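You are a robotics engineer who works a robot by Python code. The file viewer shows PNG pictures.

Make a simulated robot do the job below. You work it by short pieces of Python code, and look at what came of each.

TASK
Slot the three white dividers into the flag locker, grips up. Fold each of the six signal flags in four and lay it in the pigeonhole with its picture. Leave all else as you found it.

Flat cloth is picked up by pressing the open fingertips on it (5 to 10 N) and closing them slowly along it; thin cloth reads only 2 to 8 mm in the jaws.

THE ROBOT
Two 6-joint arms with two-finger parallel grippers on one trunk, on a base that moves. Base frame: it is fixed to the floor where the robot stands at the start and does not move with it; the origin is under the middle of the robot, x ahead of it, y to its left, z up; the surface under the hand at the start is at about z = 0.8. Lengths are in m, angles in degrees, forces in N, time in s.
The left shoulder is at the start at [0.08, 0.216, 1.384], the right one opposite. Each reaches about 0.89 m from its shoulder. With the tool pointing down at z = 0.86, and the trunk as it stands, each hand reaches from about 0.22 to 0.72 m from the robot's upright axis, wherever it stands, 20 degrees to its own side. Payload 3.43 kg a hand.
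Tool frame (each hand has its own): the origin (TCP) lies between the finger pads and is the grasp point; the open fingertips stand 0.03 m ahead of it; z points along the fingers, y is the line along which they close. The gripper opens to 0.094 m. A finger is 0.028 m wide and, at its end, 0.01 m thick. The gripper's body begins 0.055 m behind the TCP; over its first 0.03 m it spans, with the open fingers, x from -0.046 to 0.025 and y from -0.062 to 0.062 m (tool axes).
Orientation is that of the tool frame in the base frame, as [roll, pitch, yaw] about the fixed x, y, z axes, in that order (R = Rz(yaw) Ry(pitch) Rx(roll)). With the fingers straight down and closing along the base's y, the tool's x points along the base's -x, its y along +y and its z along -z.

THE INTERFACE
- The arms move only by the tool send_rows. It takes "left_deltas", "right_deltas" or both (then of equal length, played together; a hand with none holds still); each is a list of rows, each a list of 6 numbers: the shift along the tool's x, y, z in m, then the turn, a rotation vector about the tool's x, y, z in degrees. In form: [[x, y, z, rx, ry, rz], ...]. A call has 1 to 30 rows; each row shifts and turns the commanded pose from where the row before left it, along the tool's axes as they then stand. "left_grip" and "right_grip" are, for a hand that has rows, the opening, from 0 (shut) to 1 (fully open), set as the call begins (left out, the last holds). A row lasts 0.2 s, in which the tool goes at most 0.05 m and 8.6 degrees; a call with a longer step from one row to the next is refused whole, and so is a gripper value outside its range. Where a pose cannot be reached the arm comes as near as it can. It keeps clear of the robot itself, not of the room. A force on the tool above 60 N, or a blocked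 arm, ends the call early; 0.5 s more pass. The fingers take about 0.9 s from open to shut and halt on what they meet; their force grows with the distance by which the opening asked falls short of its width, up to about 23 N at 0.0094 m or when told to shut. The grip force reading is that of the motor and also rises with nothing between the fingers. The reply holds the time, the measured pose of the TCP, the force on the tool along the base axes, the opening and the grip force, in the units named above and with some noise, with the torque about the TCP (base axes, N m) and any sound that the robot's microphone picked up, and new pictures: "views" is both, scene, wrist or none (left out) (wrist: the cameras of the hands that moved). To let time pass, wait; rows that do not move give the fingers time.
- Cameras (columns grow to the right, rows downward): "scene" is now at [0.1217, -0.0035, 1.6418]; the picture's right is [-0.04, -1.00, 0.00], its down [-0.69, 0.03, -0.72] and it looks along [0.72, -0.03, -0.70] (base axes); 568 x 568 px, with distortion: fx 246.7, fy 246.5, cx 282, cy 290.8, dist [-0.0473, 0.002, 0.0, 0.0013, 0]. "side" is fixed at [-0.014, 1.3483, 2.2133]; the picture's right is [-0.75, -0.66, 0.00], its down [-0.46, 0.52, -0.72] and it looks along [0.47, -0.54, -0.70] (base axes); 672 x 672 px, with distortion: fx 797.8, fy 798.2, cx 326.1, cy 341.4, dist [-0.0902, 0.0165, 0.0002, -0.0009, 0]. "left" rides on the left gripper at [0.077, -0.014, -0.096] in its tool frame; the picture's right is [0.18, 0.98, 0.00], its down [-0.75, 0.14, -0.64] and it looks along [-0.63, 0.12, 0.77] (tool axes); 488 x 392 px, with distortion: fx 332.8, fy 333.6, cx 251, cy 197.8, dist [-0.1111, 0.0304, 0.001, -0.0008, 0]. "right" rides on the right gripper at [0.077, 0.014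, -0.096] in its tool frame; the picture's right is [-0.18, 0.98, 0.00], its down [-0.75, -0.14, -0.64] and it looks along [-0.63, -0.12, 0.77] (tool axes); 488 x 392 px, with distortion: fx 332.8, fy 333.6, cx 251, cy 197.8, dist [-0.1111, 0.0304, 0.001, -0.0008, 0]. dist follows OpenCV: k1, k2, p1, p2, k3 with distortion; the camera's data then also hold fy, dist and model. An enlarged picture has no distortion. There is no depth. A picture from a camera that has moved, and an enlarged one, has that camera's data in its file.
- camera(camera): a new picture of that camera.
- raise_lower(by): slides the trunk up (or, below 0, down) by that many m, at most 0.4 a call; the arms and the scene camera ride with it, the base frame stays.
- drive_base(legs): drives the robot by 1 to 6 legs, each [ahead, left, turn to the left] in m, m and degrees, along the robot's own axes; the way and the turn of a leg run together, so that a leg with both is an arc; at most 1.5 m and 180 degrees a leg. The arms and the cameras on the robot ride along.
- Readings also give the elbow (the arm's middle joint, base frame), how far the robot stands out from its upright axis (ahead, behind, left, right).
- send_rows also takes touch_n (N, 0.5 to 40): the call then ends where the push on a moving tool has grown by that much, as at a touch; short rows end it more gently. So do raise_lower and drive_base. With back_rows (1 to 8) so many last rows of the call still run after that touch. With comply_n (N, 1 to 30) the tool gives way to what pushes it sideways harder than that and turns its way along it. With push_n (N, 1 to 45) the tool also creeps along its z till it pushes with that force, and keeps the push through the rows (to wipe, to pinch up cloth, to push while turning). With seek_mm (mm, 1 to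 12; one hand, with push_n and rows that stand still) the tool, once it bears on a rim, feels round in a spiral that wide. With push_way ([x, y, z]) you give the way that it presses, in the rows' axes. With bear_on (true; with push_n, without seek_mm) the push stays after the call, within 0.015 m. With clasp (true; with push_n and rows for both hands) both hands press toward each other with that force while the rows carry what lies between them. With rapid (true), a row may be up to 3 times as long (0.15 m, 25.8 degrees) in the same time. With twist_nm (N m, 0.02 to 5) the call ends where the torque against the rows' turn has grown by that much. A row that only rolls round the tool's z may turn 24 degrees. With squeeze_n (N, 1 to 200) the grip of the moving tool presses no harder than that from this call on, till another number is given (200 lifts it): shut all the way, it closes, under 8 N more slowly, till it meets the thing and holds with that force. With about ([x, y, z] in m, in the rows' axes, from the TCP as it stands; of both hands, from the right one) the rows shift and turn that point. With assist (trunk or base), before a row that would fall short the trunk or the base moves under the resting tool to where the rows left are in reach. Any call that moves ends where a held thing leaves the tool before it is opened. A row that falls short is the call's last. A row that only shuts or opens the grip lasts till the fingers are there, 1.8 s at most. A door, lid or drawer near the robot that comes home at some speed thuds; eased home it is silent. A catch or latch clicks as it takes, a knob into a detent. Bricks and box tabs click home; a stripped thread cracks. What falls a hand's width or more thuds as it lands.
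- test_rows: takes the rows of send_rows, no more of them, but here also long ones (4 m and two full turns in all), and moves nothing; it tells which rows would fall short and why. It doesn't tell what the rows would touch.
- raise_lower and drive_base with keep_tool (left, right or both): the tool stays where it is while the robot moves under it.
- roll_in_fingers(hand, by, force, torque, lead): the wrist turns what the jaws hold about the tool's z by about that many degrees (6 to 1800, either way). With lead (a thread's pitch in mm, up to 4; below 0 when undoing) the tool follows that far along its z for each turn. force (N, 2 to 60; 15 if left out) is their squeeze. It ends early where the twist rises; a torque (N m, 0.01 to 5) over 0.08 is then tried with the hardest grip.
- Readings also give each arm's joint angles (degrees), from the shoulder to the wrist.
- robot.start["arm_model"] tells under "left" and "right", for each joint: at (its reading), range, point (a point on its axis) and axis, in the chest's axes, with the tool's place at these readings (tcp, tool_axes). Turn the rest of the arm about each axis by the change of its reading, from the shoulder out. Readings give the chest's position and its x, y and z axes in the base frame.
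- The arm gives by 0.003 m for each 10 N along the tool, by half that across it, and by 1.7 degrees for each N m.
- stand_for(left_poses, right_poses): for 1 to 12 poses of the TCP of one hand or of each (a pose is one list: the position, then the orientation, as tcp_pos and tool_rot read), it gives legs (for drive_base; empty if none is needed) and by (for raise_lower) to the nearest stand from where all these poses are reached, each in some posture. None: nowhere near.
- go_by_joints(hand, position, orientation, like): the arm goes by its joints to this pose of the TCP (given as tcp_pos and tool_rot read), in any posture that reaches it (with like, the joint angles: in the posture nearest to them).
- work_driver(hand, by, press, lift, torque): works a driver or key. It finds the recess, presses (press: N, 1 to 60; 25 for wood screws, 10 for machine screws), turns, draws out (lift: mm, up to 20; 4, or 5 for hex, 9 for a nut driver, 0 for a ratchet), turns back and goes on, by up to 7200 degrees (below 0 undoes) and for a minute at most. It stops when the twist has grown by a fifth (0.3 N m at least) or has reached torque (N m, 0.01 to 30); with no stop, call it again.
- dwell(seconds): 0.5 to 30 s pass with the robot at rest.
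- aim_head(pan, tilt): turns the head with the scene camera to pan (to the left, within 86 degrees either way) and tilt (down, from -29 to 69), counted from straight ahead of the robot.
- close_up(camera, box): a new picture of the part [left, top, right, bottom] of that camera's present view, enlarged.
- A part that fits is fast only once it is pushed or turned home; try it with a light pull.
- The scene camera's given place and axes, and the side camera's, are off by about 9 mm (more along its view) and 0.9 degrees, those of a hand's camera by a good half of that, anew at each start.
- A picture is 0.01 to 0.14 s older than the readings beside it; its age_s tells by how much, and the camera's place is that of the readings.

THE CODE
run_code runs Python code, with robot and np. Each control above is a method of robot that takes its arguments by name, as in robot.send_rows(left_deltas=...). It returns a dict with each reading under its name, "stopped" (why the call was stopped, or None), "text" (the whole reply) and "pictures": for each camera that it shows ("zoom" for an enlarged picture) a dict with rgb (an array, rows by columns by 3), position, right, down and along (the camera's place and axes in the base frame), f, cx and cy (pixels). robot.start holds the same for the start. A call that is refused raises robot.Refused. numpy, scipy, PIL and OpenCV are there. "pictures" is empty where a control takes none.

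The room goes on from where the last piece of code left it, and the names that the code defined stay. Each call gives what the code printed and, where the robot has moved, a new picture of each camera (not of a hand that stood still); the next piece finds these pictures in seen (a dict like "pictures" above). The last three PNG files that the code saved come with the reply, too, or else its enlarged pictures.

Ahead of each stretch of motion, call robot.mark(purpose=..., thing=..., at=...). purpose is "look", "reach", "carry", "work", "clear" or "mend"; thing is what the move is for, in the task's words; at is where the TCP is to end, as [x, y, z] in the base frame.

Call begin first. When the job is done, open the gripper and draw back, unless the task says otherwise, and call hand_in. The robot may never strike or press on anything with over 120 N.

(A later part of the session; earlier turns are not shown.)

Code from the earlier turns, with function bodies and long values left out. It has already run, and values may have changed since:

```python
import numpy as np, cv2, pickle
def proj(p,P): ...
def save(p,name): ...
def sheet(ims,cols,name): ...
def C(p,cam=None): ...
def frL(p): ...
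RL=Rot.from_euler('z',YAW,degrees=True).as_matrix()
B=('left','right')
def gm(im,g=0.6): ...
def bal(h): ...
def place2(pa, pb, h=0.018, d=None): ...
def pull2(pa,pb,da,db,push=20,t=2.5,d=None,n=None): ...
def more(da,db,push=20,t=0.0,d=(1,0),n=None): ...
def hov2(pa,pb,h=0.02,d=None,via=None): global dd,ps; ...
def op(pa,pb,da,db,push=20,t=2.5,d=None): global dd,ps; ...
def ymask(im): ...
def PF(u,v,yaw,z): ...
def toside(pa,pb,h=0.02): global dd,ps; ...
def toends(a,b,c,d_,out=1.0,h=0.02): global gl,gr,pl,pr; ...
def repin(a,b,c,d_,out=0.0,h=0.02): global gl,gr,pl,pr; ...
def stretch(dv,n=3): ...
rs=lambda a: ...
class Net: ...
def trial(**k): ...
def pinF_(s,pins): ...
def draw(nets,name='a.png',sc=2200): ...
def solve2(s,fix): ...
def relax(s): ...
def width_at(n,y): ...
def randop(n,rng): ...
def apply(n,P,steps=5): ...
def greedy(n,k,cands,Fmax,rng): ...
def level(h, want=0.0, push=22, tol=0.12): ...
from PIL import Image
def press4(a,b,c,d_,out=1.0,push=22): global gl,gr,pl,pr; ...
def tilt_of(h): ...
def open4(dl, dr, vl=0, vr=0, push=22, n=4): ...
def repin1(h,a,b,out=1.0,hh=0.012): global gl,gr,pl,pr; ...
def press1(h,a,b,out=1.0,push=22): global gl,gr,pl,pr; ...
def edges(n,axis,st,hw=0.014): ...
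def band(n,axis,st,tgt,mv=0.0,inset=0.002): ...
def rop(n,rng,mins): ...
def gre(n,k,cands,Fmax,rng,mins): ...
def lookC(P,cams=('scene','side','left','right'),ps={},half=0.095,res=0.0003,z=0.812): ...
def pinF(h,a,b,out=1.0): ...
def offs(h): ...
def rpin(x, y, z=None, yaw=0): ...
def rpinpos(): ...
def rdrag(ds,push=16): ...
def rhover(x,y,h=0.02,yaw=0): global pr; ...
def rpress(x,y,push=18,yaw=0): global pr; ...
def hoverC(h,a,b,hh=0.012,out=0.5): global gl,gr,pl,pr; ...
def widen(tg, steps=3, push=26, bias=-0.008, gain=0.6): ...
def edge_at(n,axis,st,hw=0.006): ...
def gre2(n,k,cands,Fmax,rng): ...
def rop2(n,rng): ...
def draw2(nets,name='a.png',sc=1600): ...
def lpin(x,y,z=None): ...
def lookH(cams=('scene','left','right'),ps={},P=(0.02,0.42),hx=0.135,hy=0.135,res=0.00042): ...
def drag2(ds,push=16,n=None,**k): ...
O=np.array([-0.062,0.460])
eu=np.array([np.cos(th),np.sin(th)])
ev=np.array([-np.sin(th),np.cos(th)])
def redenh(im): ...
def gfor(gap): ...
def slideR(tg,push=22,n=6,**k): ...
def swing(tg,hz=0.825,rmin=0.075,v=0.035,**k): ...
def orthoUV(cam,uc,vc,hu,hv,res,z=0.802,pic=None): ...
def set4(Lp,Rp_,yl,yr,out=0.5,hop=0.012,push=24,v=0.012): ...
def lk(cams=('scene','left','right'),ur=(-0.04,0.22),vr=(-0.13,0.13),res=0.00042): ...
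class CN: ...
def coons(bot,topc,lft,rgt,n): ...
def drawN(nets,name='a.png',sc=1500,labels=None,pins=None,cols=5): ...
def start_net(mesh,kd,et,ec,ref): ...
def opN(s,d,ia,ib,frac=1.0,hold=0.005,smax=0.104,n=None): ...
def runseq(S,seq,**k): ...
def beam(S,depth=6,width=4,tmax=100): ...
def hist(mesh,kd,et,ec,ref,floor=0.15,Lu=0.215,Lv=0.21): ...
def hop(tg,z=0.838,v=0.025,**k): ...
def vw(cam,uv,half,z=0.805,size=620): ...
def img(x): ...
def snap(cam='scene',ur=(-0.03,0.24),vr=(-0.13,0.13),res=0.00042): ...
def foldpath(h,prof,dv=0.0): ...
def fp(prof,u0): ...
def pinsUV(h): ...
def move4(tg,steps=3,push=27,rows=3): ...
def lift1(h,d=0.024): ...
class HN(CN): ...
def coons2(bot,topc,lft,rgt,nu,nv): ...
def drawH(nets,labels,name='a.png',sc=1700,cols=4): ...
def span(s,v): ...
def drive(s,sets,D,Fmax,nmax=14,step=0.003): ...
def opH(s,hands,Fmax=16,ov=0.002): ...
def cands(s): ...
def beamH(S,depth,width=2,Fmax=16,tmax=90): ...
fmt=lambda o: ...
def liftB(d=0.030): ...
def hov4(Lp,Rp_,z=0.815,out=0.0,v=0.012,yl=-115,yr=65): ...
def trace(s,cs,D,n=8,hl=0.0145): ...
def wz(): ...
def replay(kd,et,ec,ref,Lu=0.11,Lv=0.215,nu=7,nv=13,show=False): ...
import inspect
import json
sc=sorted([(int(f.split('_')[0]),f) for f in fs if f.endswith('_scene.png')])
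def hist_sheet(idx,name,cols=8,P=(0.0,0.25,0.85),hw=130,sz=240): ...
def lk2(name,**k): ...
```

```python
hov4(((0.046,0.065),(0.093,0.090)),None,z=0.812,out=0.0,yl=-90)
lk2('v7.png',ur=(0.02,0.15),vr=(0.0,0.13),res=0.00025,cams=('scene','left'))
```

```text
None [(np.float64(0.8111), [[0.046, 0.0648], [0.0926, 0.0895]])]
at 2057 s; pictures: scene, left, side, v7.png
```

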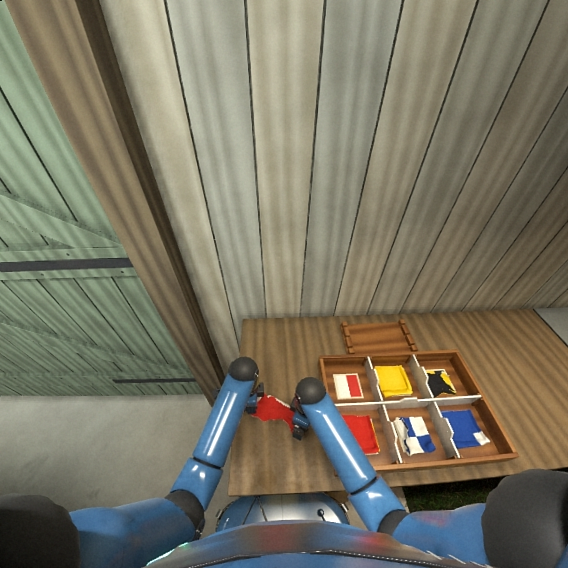

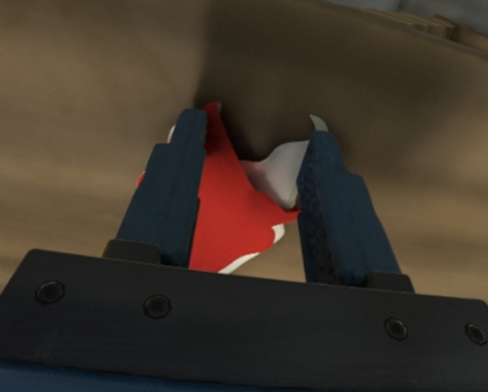

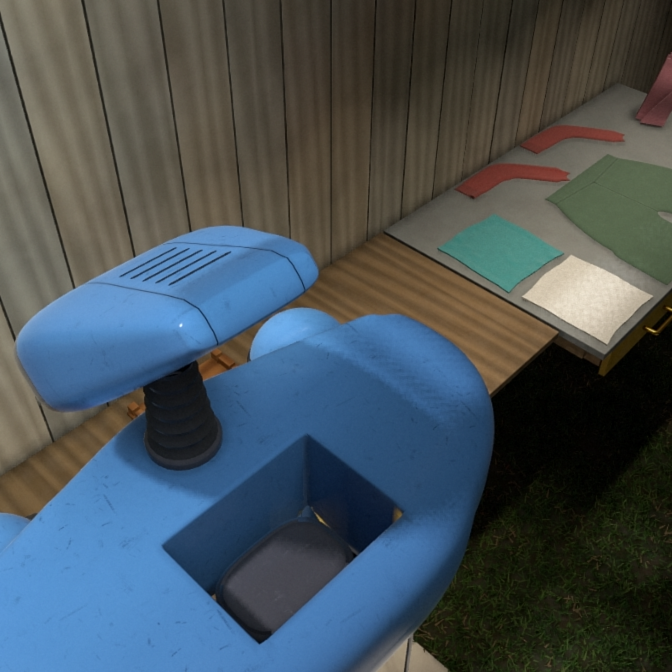

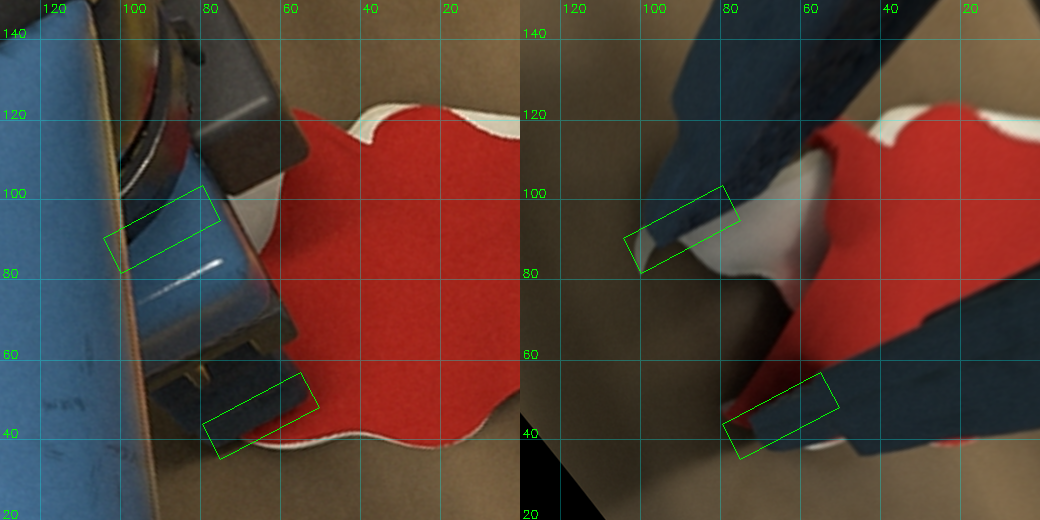

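```python
set4(((0.046,0.066),(0.093,0.090)),None,-90,61,out=0.3,hop=0.004,push=22)
move4({'left':((0.044,0.069),(0.109,0.075))},steps=4,push=22,rows=2)
lk2('v8.png',ur=(0.02,0.15),vr=(0.0,0.13),res=0.00025,cams=('scene','left'))
```

```text
left gap 0.0428 yaw -87.9
None [('left', [0.6, 2.1, -1.3])]
left F [-1.1  3.7 22.7] load share to the far/left finger -0.72 tilt -0.20 tip [0.034  0.5013 0.8009] gap 0.0432
left F [-1.7  2.7 24.7] load share to the far/left finger -0.12 tilt -0.20 tip [0.0394 0.4916 0.8009] gap 0.0548
   pins [[0.0463, 0.0682], [0.1108, 0.0747]]
at 2064 s; pictures: scene, left, side, v8.png
```

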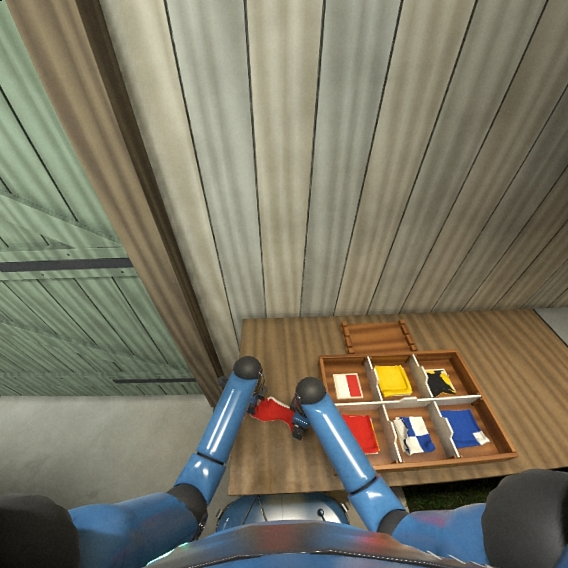

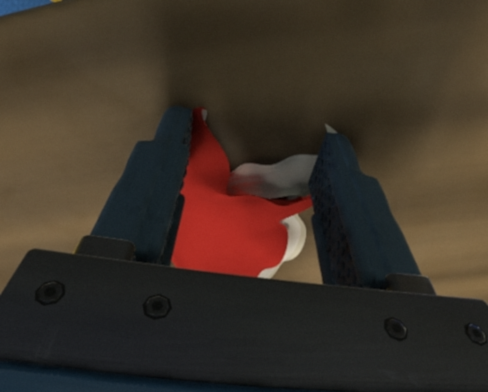

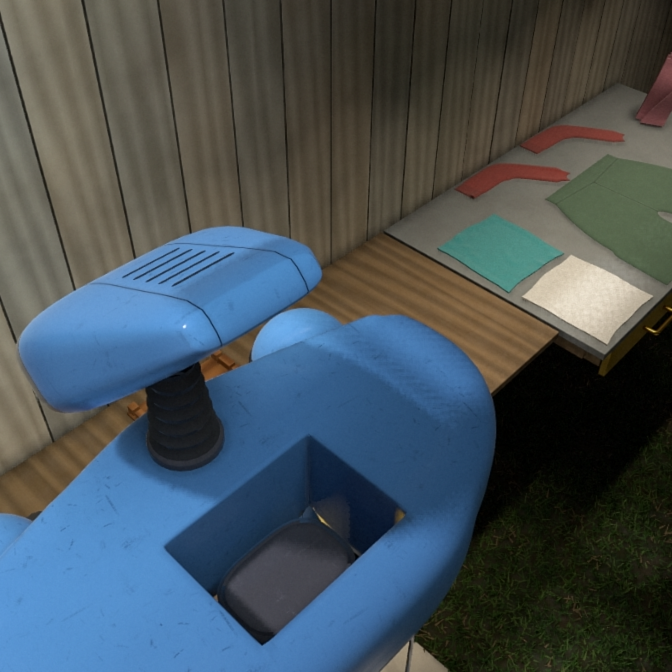

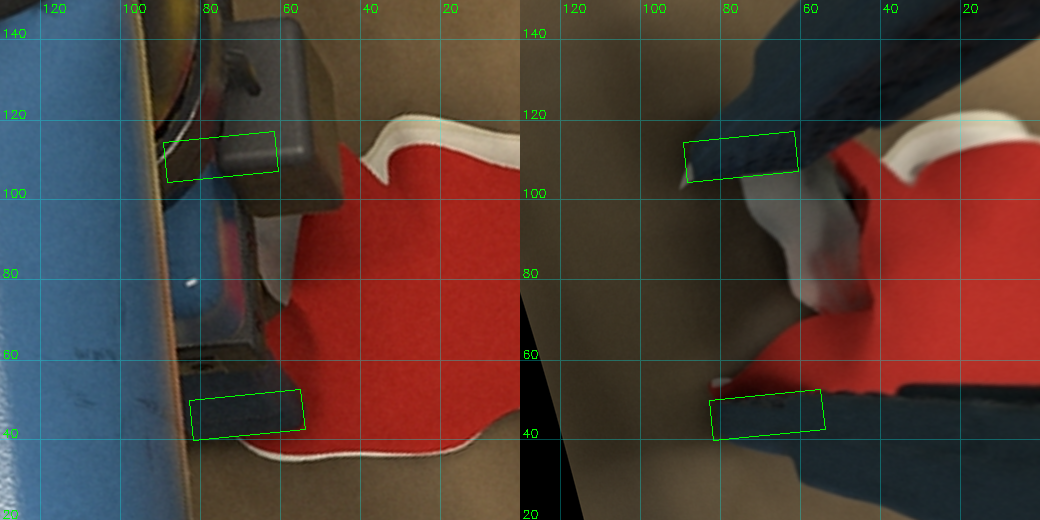

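```python
lift1('left',0.030)
lk2('v9.png',ur=(0.02,0.15),vr=(0.0,0.13),res=0.00025,cams=('scene','left'))
p=robot.camera(camera='left')['pictures']['left']; save(cv2.resize(gm(p['rgb'][60:300,100:420],0.75),None,fx=3,fy=3,interpolation=cv2.INTER_CUBIC),'v10.png')
```

```text
left lifted [0.0375 0.4928 0.8204] None
at 2065 s; pictures: scene, left, side, v9.png, v10.png
```

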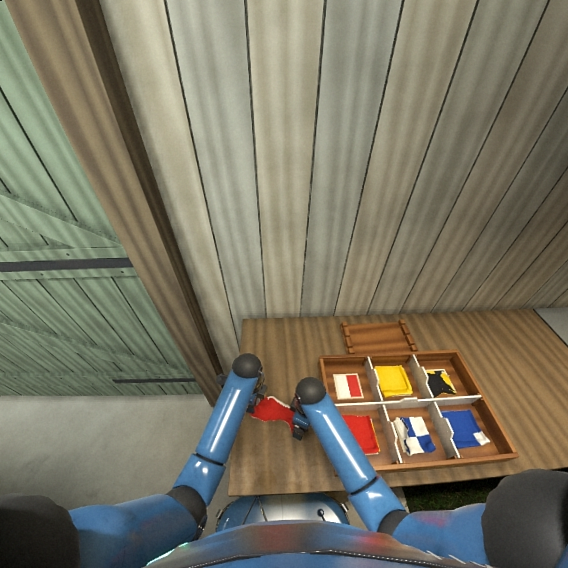

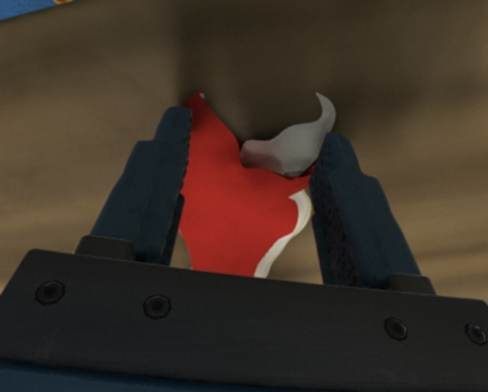

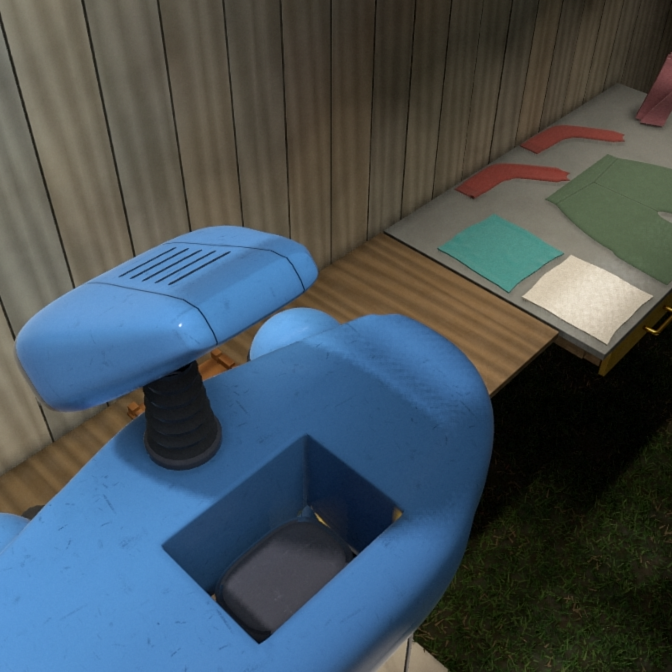

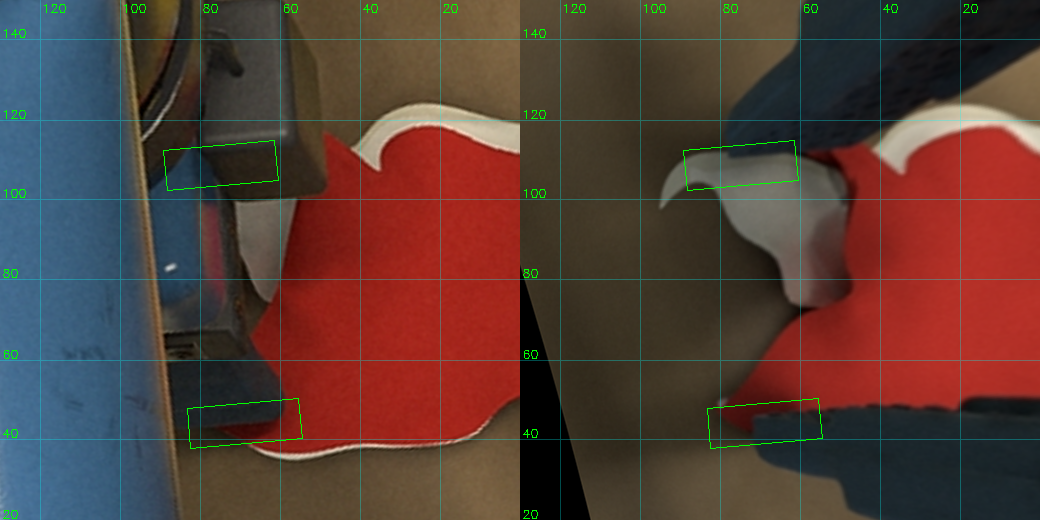

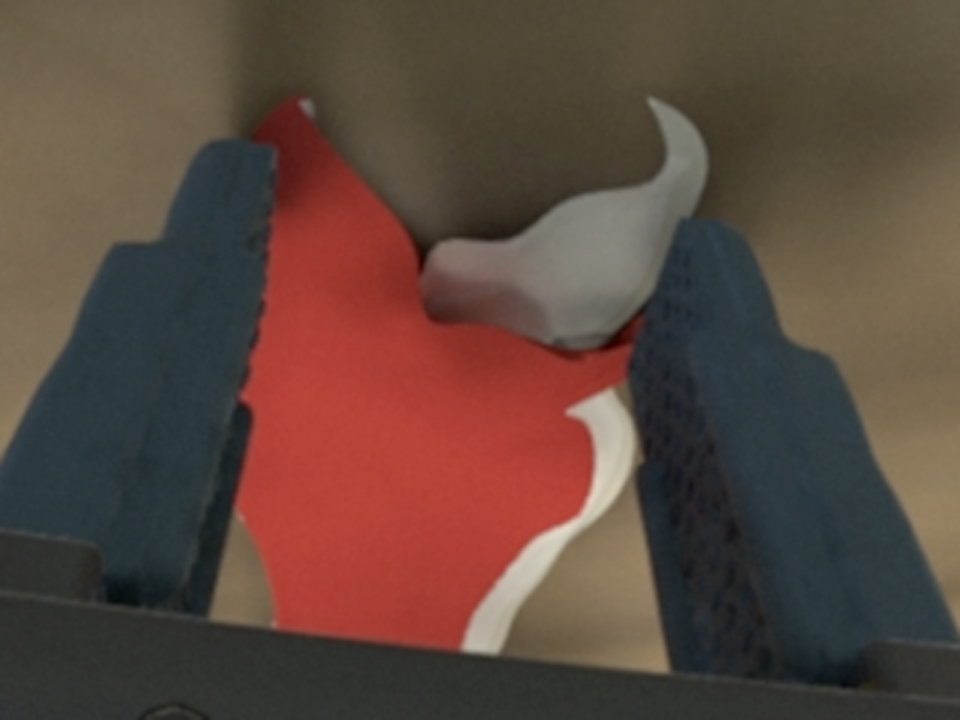

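```python
hov4(((0.043,0.064),(0.121,0.054)),None,z=0.8205,out=0.0)
lk2('v9.png',ur=(0.02,0.15),vr=(0.0,0.13),res=0.00025,cams=('scene','left'))
p=robot.camera(camera='left')['pictures']['left']; save(cv2.resize(gm(p['rgb'][30:270,100:420],0.75),None,fx=3,fy=3,interpolation=cv2.INTER_CUBIC),'v10.png')
```

```text
None [(np.float64(0.8203), [[0.0429, 0.064], [0.1211, 0.0542]])]
at 2066 s; pictures: scene, left, side, v9.png, v10.png
```

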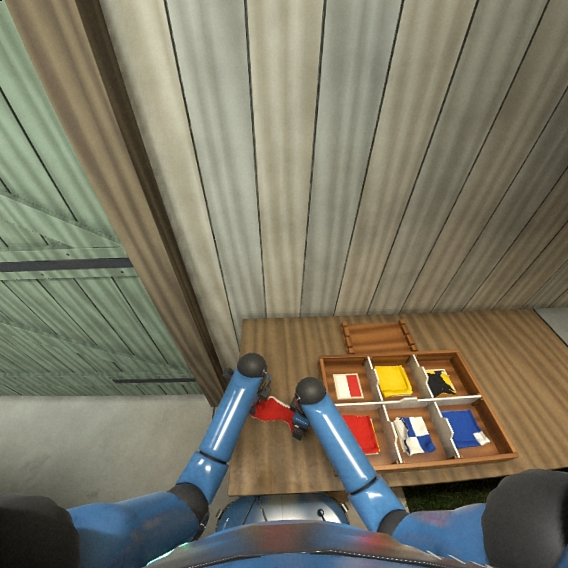

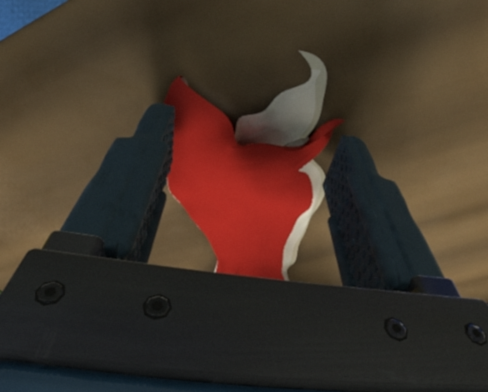

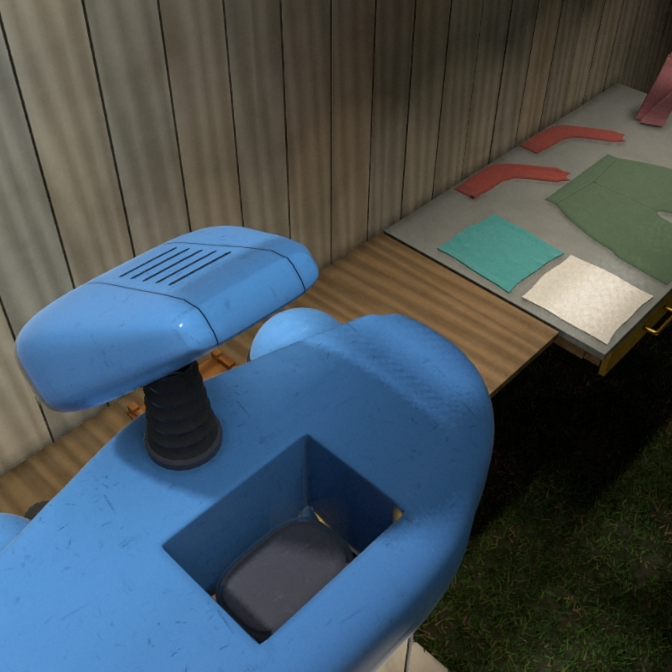

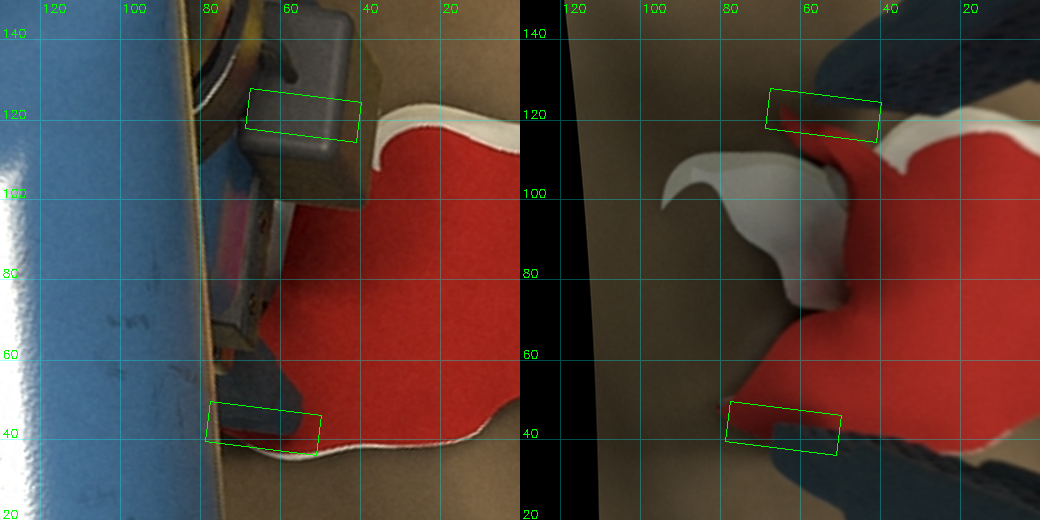

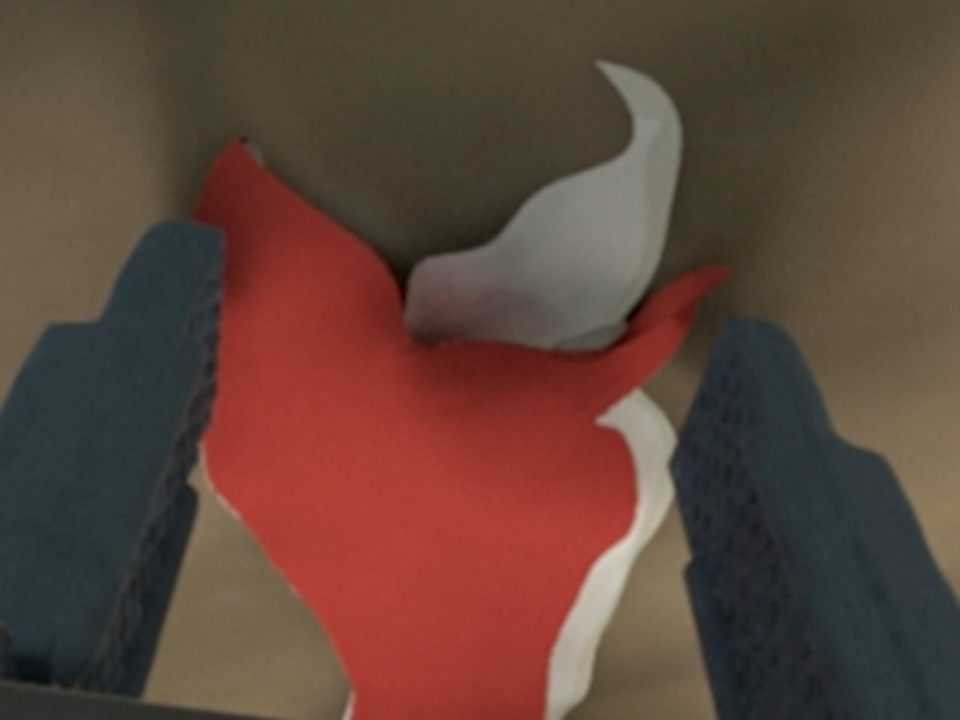

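```python
set4(((0.0445,0.066),(0.1185,0.059)),None,-120,61,out=0.2,hop=0.010,push=34)
widen({'left':(0.0,0.0,0.022)},steps=3,push=36,bias=0.0)
print(np.round(pinsUV('left'),4).tolist())
lk2('v9.png',ur=(0.0,0.16),vr=(-0.12,0.14),res=0.0004)
```

```text
left gap 0.0643 yaw -120.4
None [('left', [0.6, 0.6, -1.7])]
left F [-2.7  2.9 34.1] load share to the far/left finger -0.36 tilt -0.10 tip [0.0382 0.4819 0.8009] gap 0.0642
left F [-6.6 -6.2 34.1] off -0.007 tilt -0.10 [0.0405 0.4838 0.8009] 0.064
left F [-5.3 -8.8 34.6] off -0.006 tilt -0.10 [0.0448 0.4898 0.8009] 0.0636
left F [-7.3 -8.9 38.3] off 0.005 tilt -0.20 [0.0481 0.4961 0.8009] 0.0638
[[0.0478, 0.0827], [0.1213, 0.0758]]
at 2071 s; pictures: scene, left, side, v9.png
```

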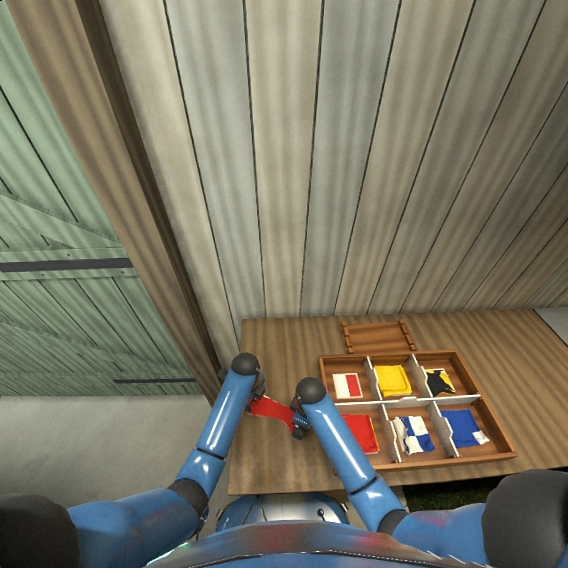

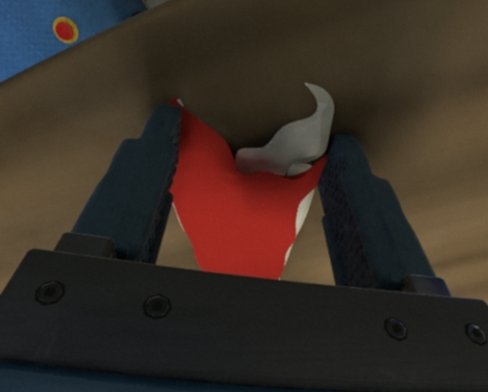

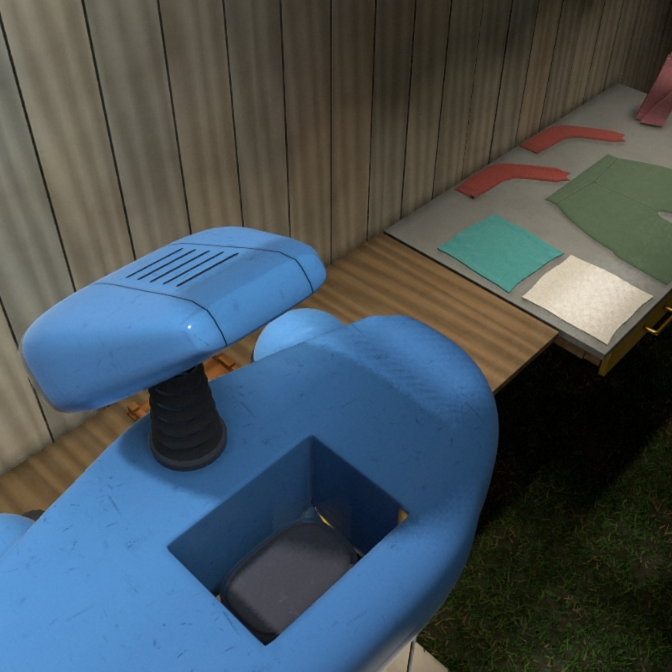

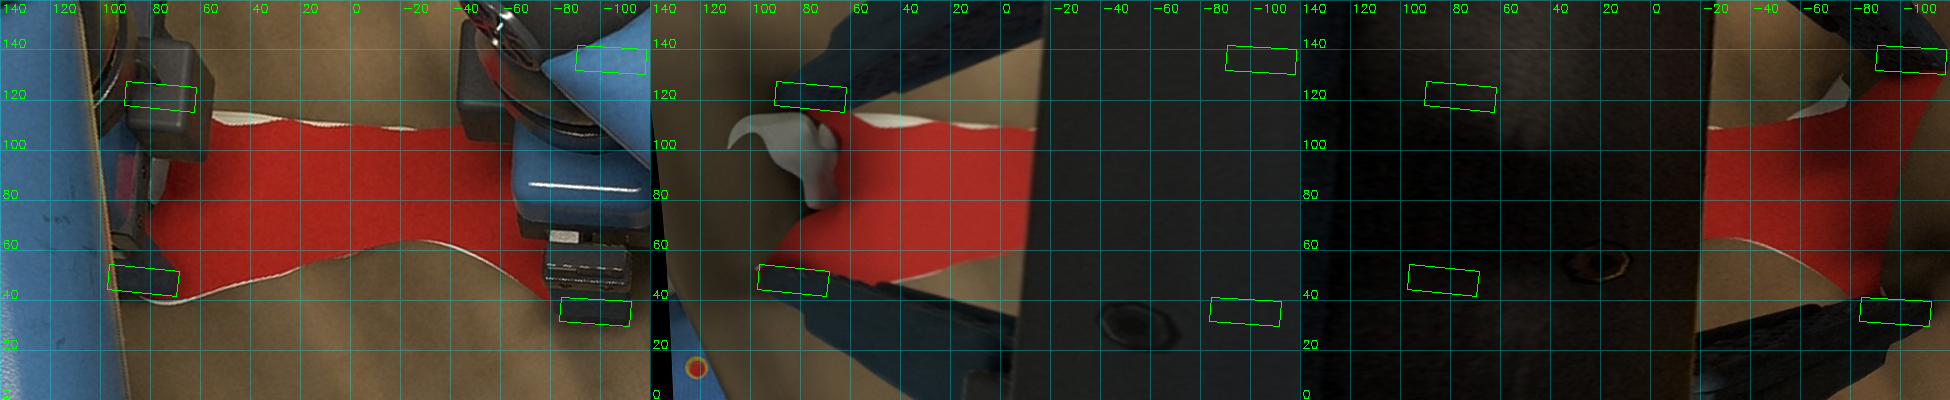

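```python
ims=[]
for c in ('left','right'):
    p=robot.camera(camera=c)['pictures'][c]; ims.append(cv2.resize(gm(p['rgb'][40:290,80:420],0.65),None,fx=2.8,fy=2.8,interpolation=cv2.INTER_CUBIC))
sheet(ims,2,'v10.png')
for h in B: bal(h)
```

```text
left F [-7.8 -8.5 38.3] load share to the far/left finger 0.14 tilt -0.20 tip [0.0481 0.4961 0.8009] gap 0.0638
right F [ 7.9  8.1 41.5] load share to the far/left finger 0.09 tilt 0.00 tip [-0.0272  0.332   0.8008] gap 0.0908
at 2071 s; pictures: v10.png
```

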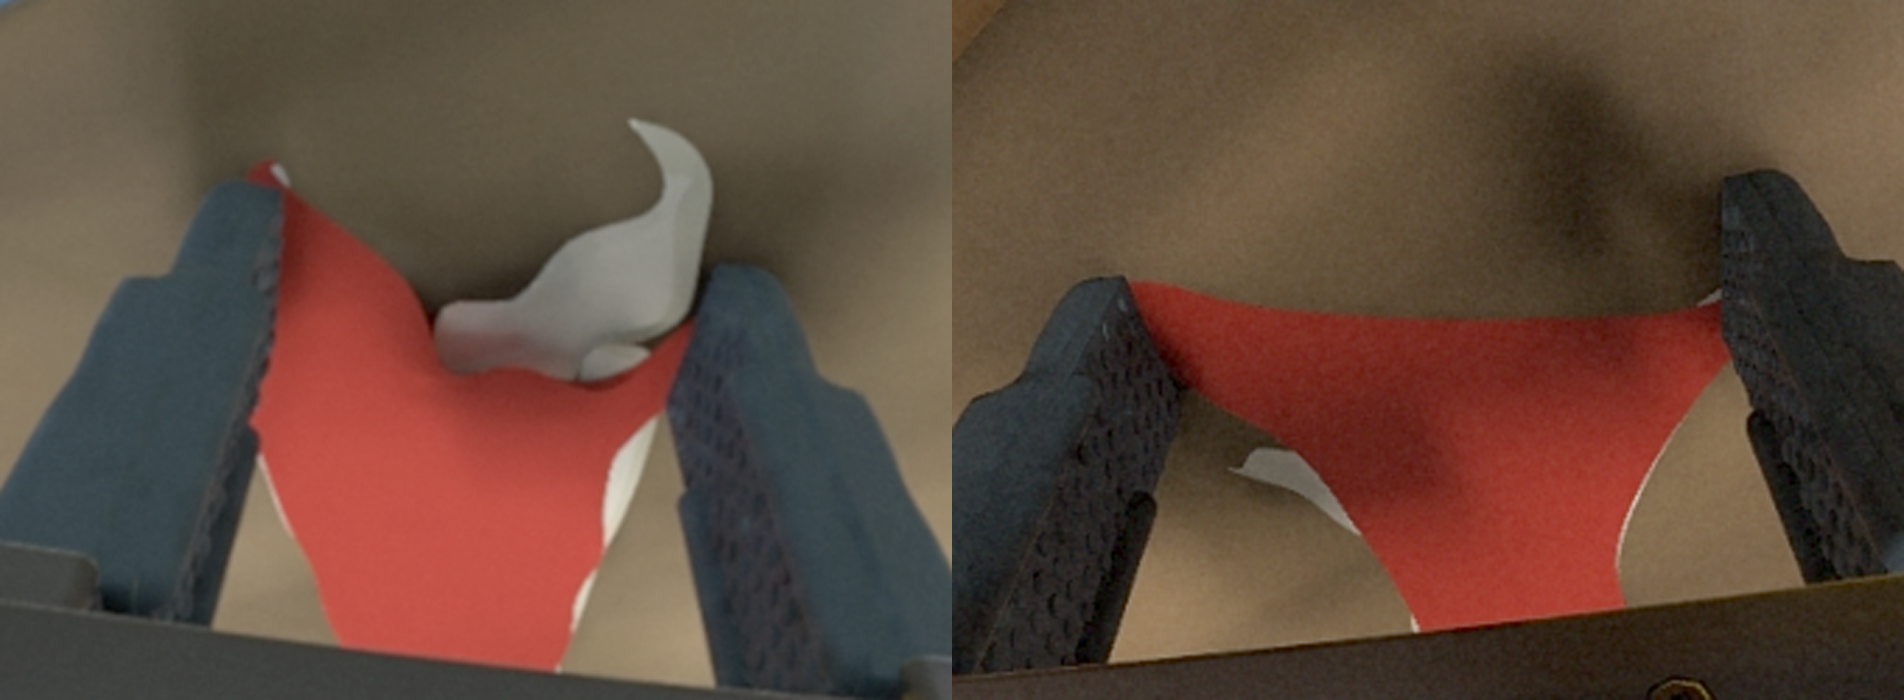

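```python
lift1('right',0.030)
lk2('v9.png',ur=(0.0,0.16),vr=(-0.13,0.14),res=0.0004,cams=('scene','right'))
p=robot.camera(camera='right')['pictures']['right']; save(cv2.resize(gm(p['rgb'][40:290,80:420],0.65),None,fx=2.8,fy=2.8,interpolation=cv2.INTER_CUBIC),'v10.png')
```

```text
right lifted [-0.031   0.3276  0.8105] None
at 2073 s; pictures: scene, right, side, v9.png, v10.png
```

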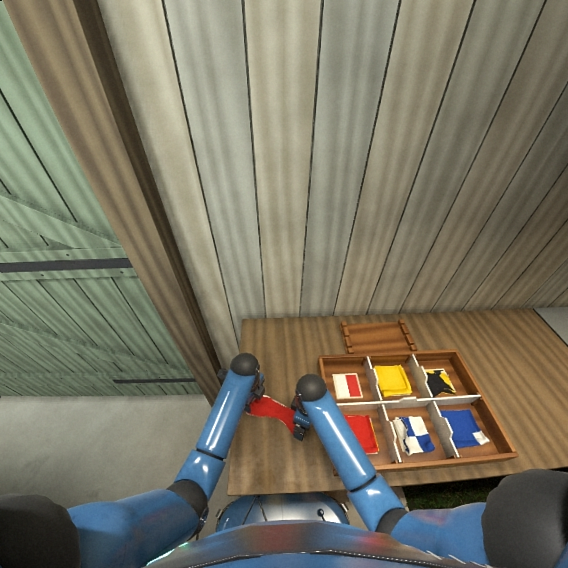

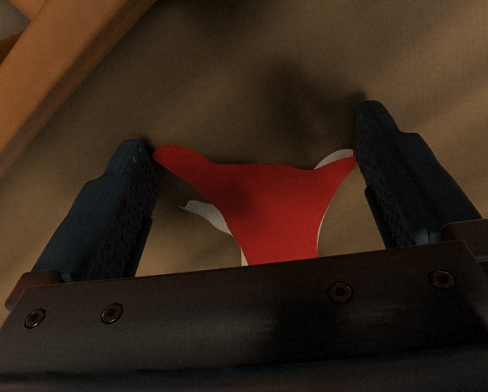

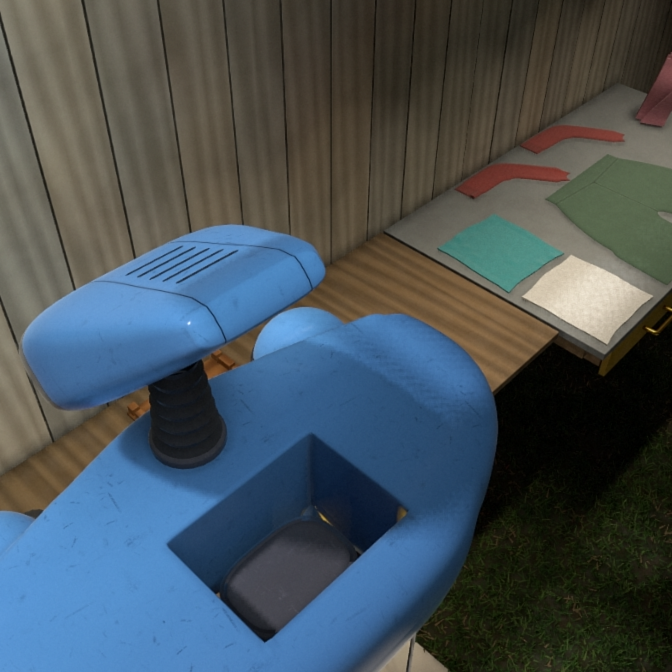

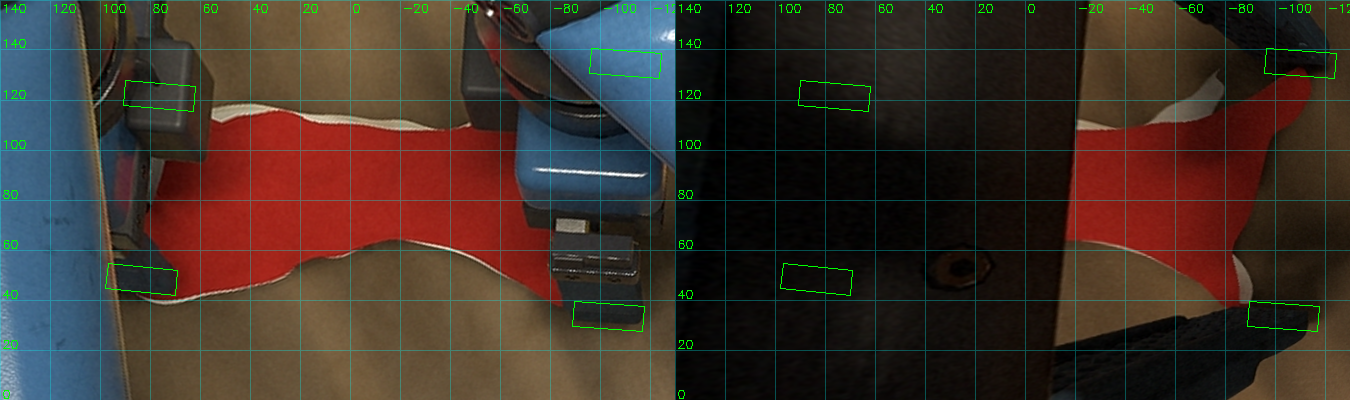

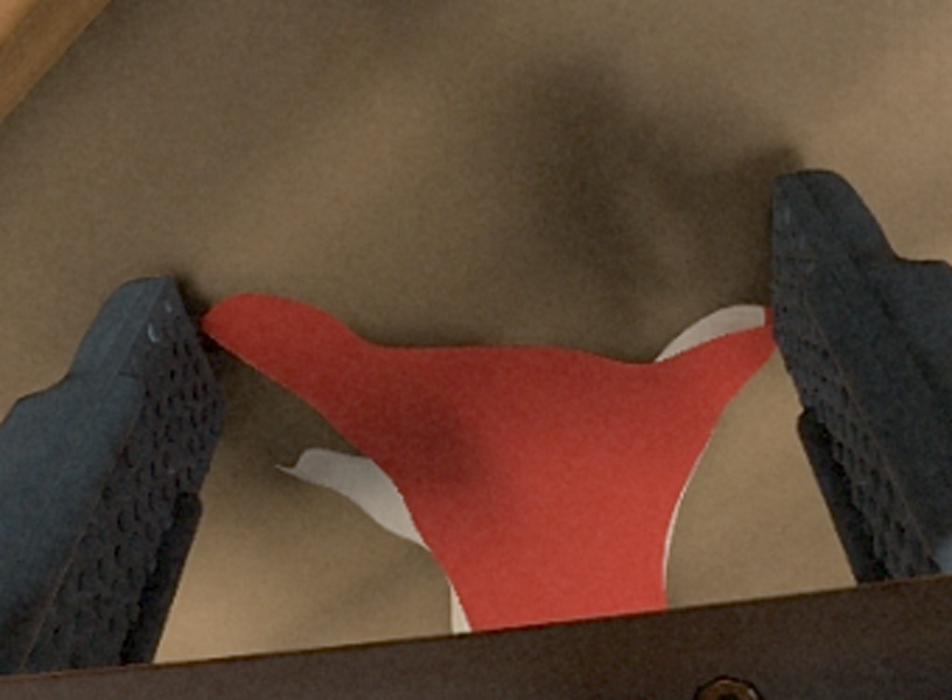

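```python
hov4(None,((0.043,-0.081),(0.1255,-0.070)),z=0.811,out=0.0,yr=70)
lk2('v9.png',ur=(0.02,0.16),vr=(-0.13,-0.02),res=0.00025,cams=('right',))
set4(None,((0.043,-0.081),(0.1255,-0.070)),-120,70,out=0.2,hop=0.004,push=34)
move4({'right':((0.042,-0.087),(0.135,-0.080))},steps=3,push=35,rows=2)
lk2('v10.png',ur=(0.0,0.16),vr=(-0.13,0.14),res=0.0004,cams=('scene','right'))
```

```text
None [(np.float64(0.8111), [[0.0429, -0.0809], [0.1258, -0.0702]])]
right gap 0.0732 yaw 72.6
None [('right', [0.3, 0.9, 0.8])]
right F [-3.6 -4.8 35.4] load share to the far/left finger -0.07 tilt -0.10 tip [-0.0174  0.3559  0.801 ] gap 0.0736
right F [ 1.2  3.7 34.2] load share to the far/left finger -0.29 tilt -0.10 tip [-0.014   0.3523  0.801 ] gap 0.0824
   pins [[0.0429, -0.081], [0.135, -0.0737]]
at 2080 s; pictures: scene, right, side, v9.png, v10.png
```

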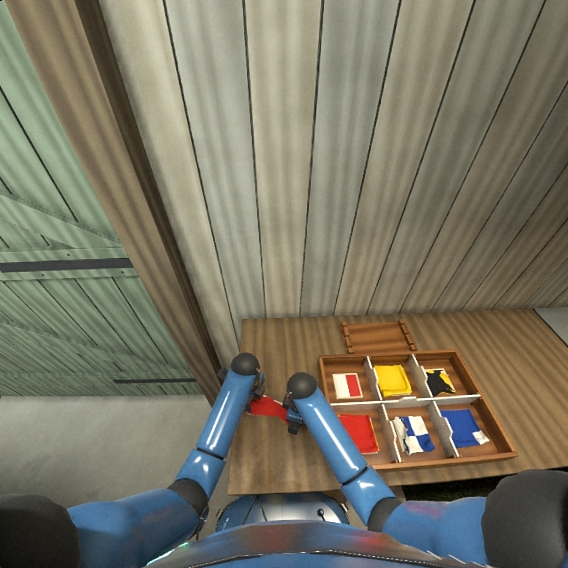

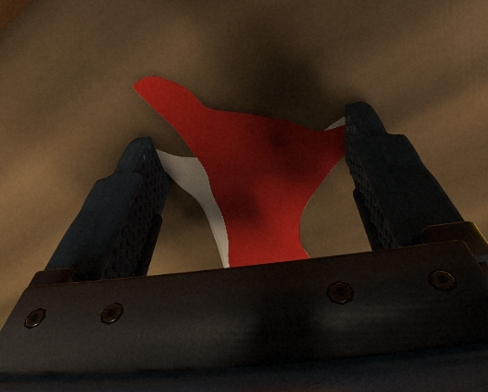

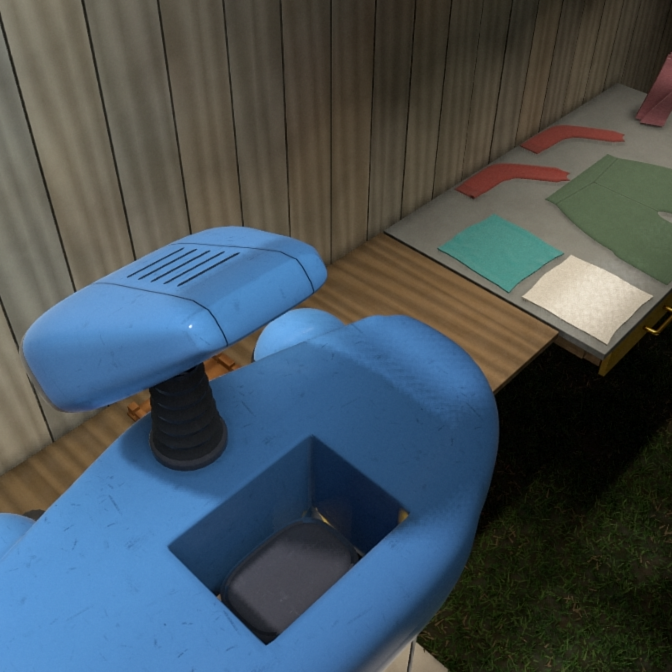

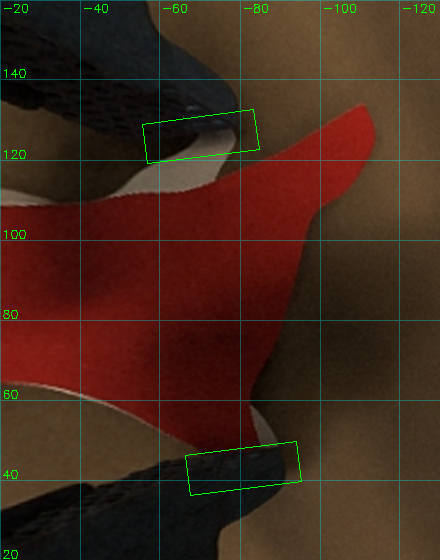

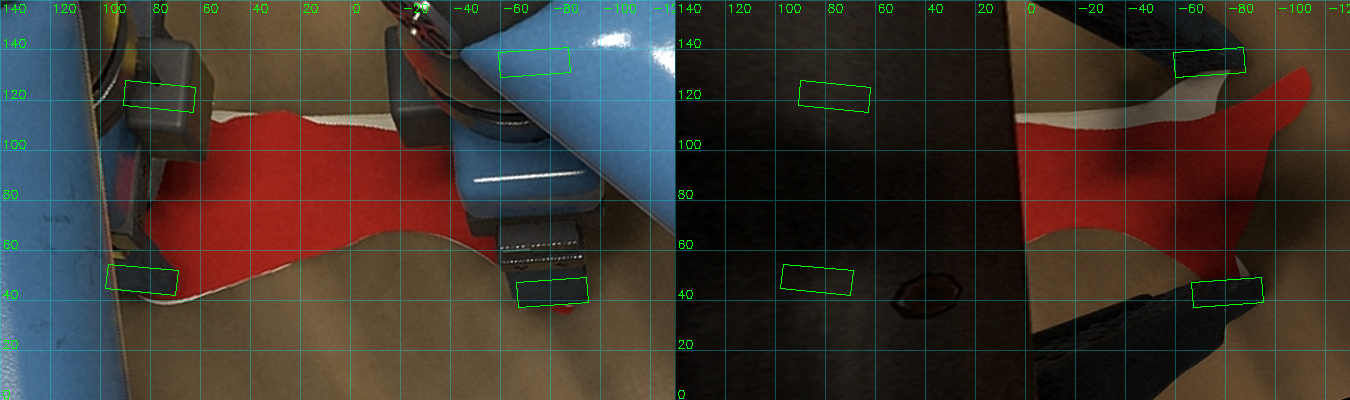

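```python
move4({'right':((0.040,-0.091),(0.141,-0.094))},steps=3,push=36,rows=2)
lk2('v10.png',ur=(0.0,0.16),vr=(-0.14,0.14),res=0.0004,cams=('scene','right'))
```

```text
right F [ 7.4  8.7 36.3] load share to the far/left finger -0.51 tilt -0.10 tip [-0.0166  0.3405  0.801 ] gap 0.0902
   pins [[0.0416, -0.0874], [0.1418, -0.0908]]
at 2082 s; pictures: scene, right, side, v10.png
```

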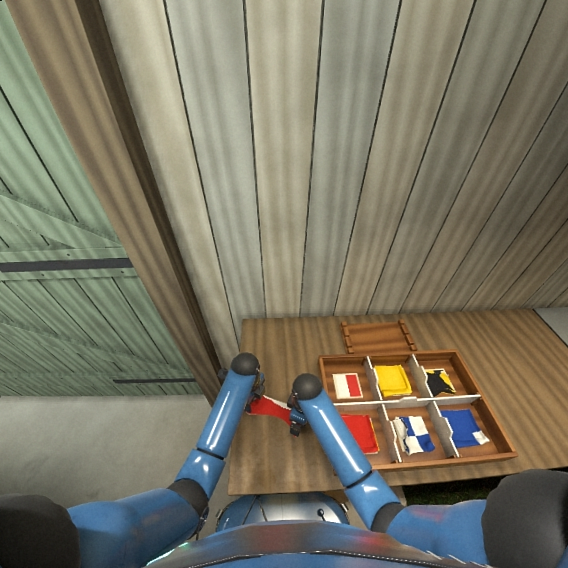

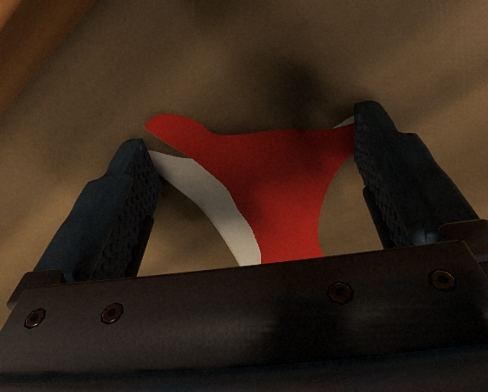

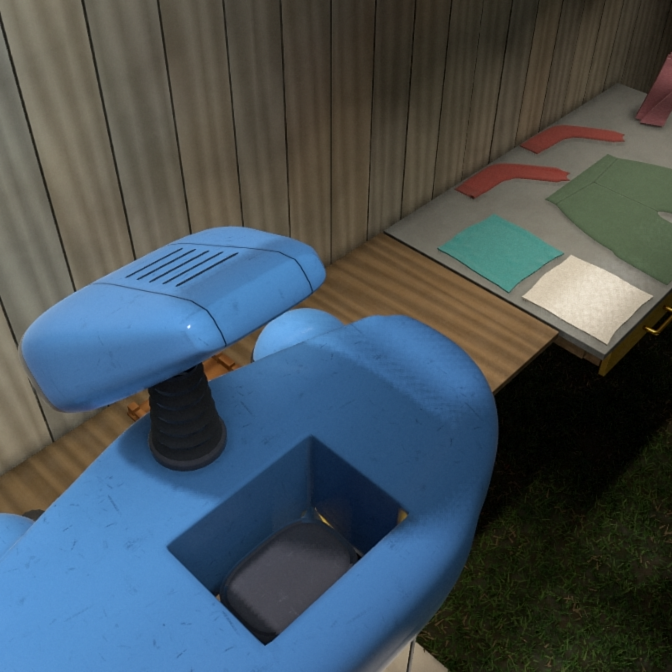

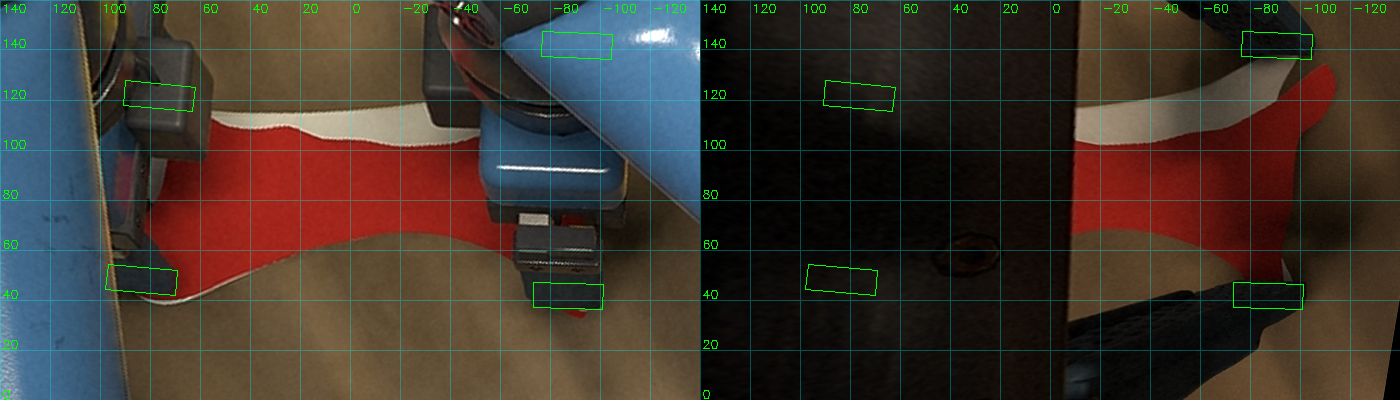

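```python
def ldpic(f):
    j=json.load(open('pics/'+f.replace('.png','.json'))); j={k:(np.array(v) if isinstance(v,list) else v) for k,v in j.items()}
    j['rgb']=np.array(Image.open('pics/'+f))[...,:3]; return j
def oP(p,cam,ur=(0.0,0.17),vr=(-0.15,0.15),res=0.0006,z=0.802):
    zp=C(p,cam)
    us=np.arange(ur[1],ur[0],-res); vs=np.arange(vr[1],vr[0],-res); Vv,Uu=np.meshgrid(vs,us)
    L=np.stack([O[0]+Uu*eu[0]+Vv*ev[0],O[1]+Uu*eu[1]+Vv*ev[1],np.full_like(Uu,z)],-1).reshape(-1,3)
    uv=proj(zp,(RL@L.T).T+frL([0,0,0])).astype(np.float32).reshape(len(us),len(vs),2)
    im=np.ascontiguousarray(cv2.remap(zp['rgb'],uv[...,0],uv[...,1],cv2.INTER_CUBIC)); ov=im.copy()
    for k in np.arange(np.ceil(ur[0]/0.02),ur[1]/0.02+1e-6):
        y=int((ur[1]-k*0.02)/res); cv2.line(ov,(0,y),(im.shape[1],y),(0,255,255),1); cv2.putText(im,'%d'%(k*20),(2,y-2),0,0.35,(0,255,0))
    for k in np.arange(np.ceil(vr[0]/0.02),vr[1]/0.02+1e-6):
        x=int((vr[1]-k*0.02)/res); cv2.line(ov,(x,0),(x,im.shape[0]),(0,255,255),1); cv2.putText(im,'%d'%(k*2),(x+2,12),0,0.35,(0,255,0))
    return cv2.addWeighted(im,0.8,ov,0.2,0)
ims=[]
for i in range(832,852):
    im=oP(ldpic(sc[i][1]),'scene'); cv2.putText(im,str(i),(3,270),0,0.6,(255,255,0),1); ims.append(im)
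sheet(ims,4,'hs3.png')
```

```text
at 2082 s; pictures: hs3.png
```

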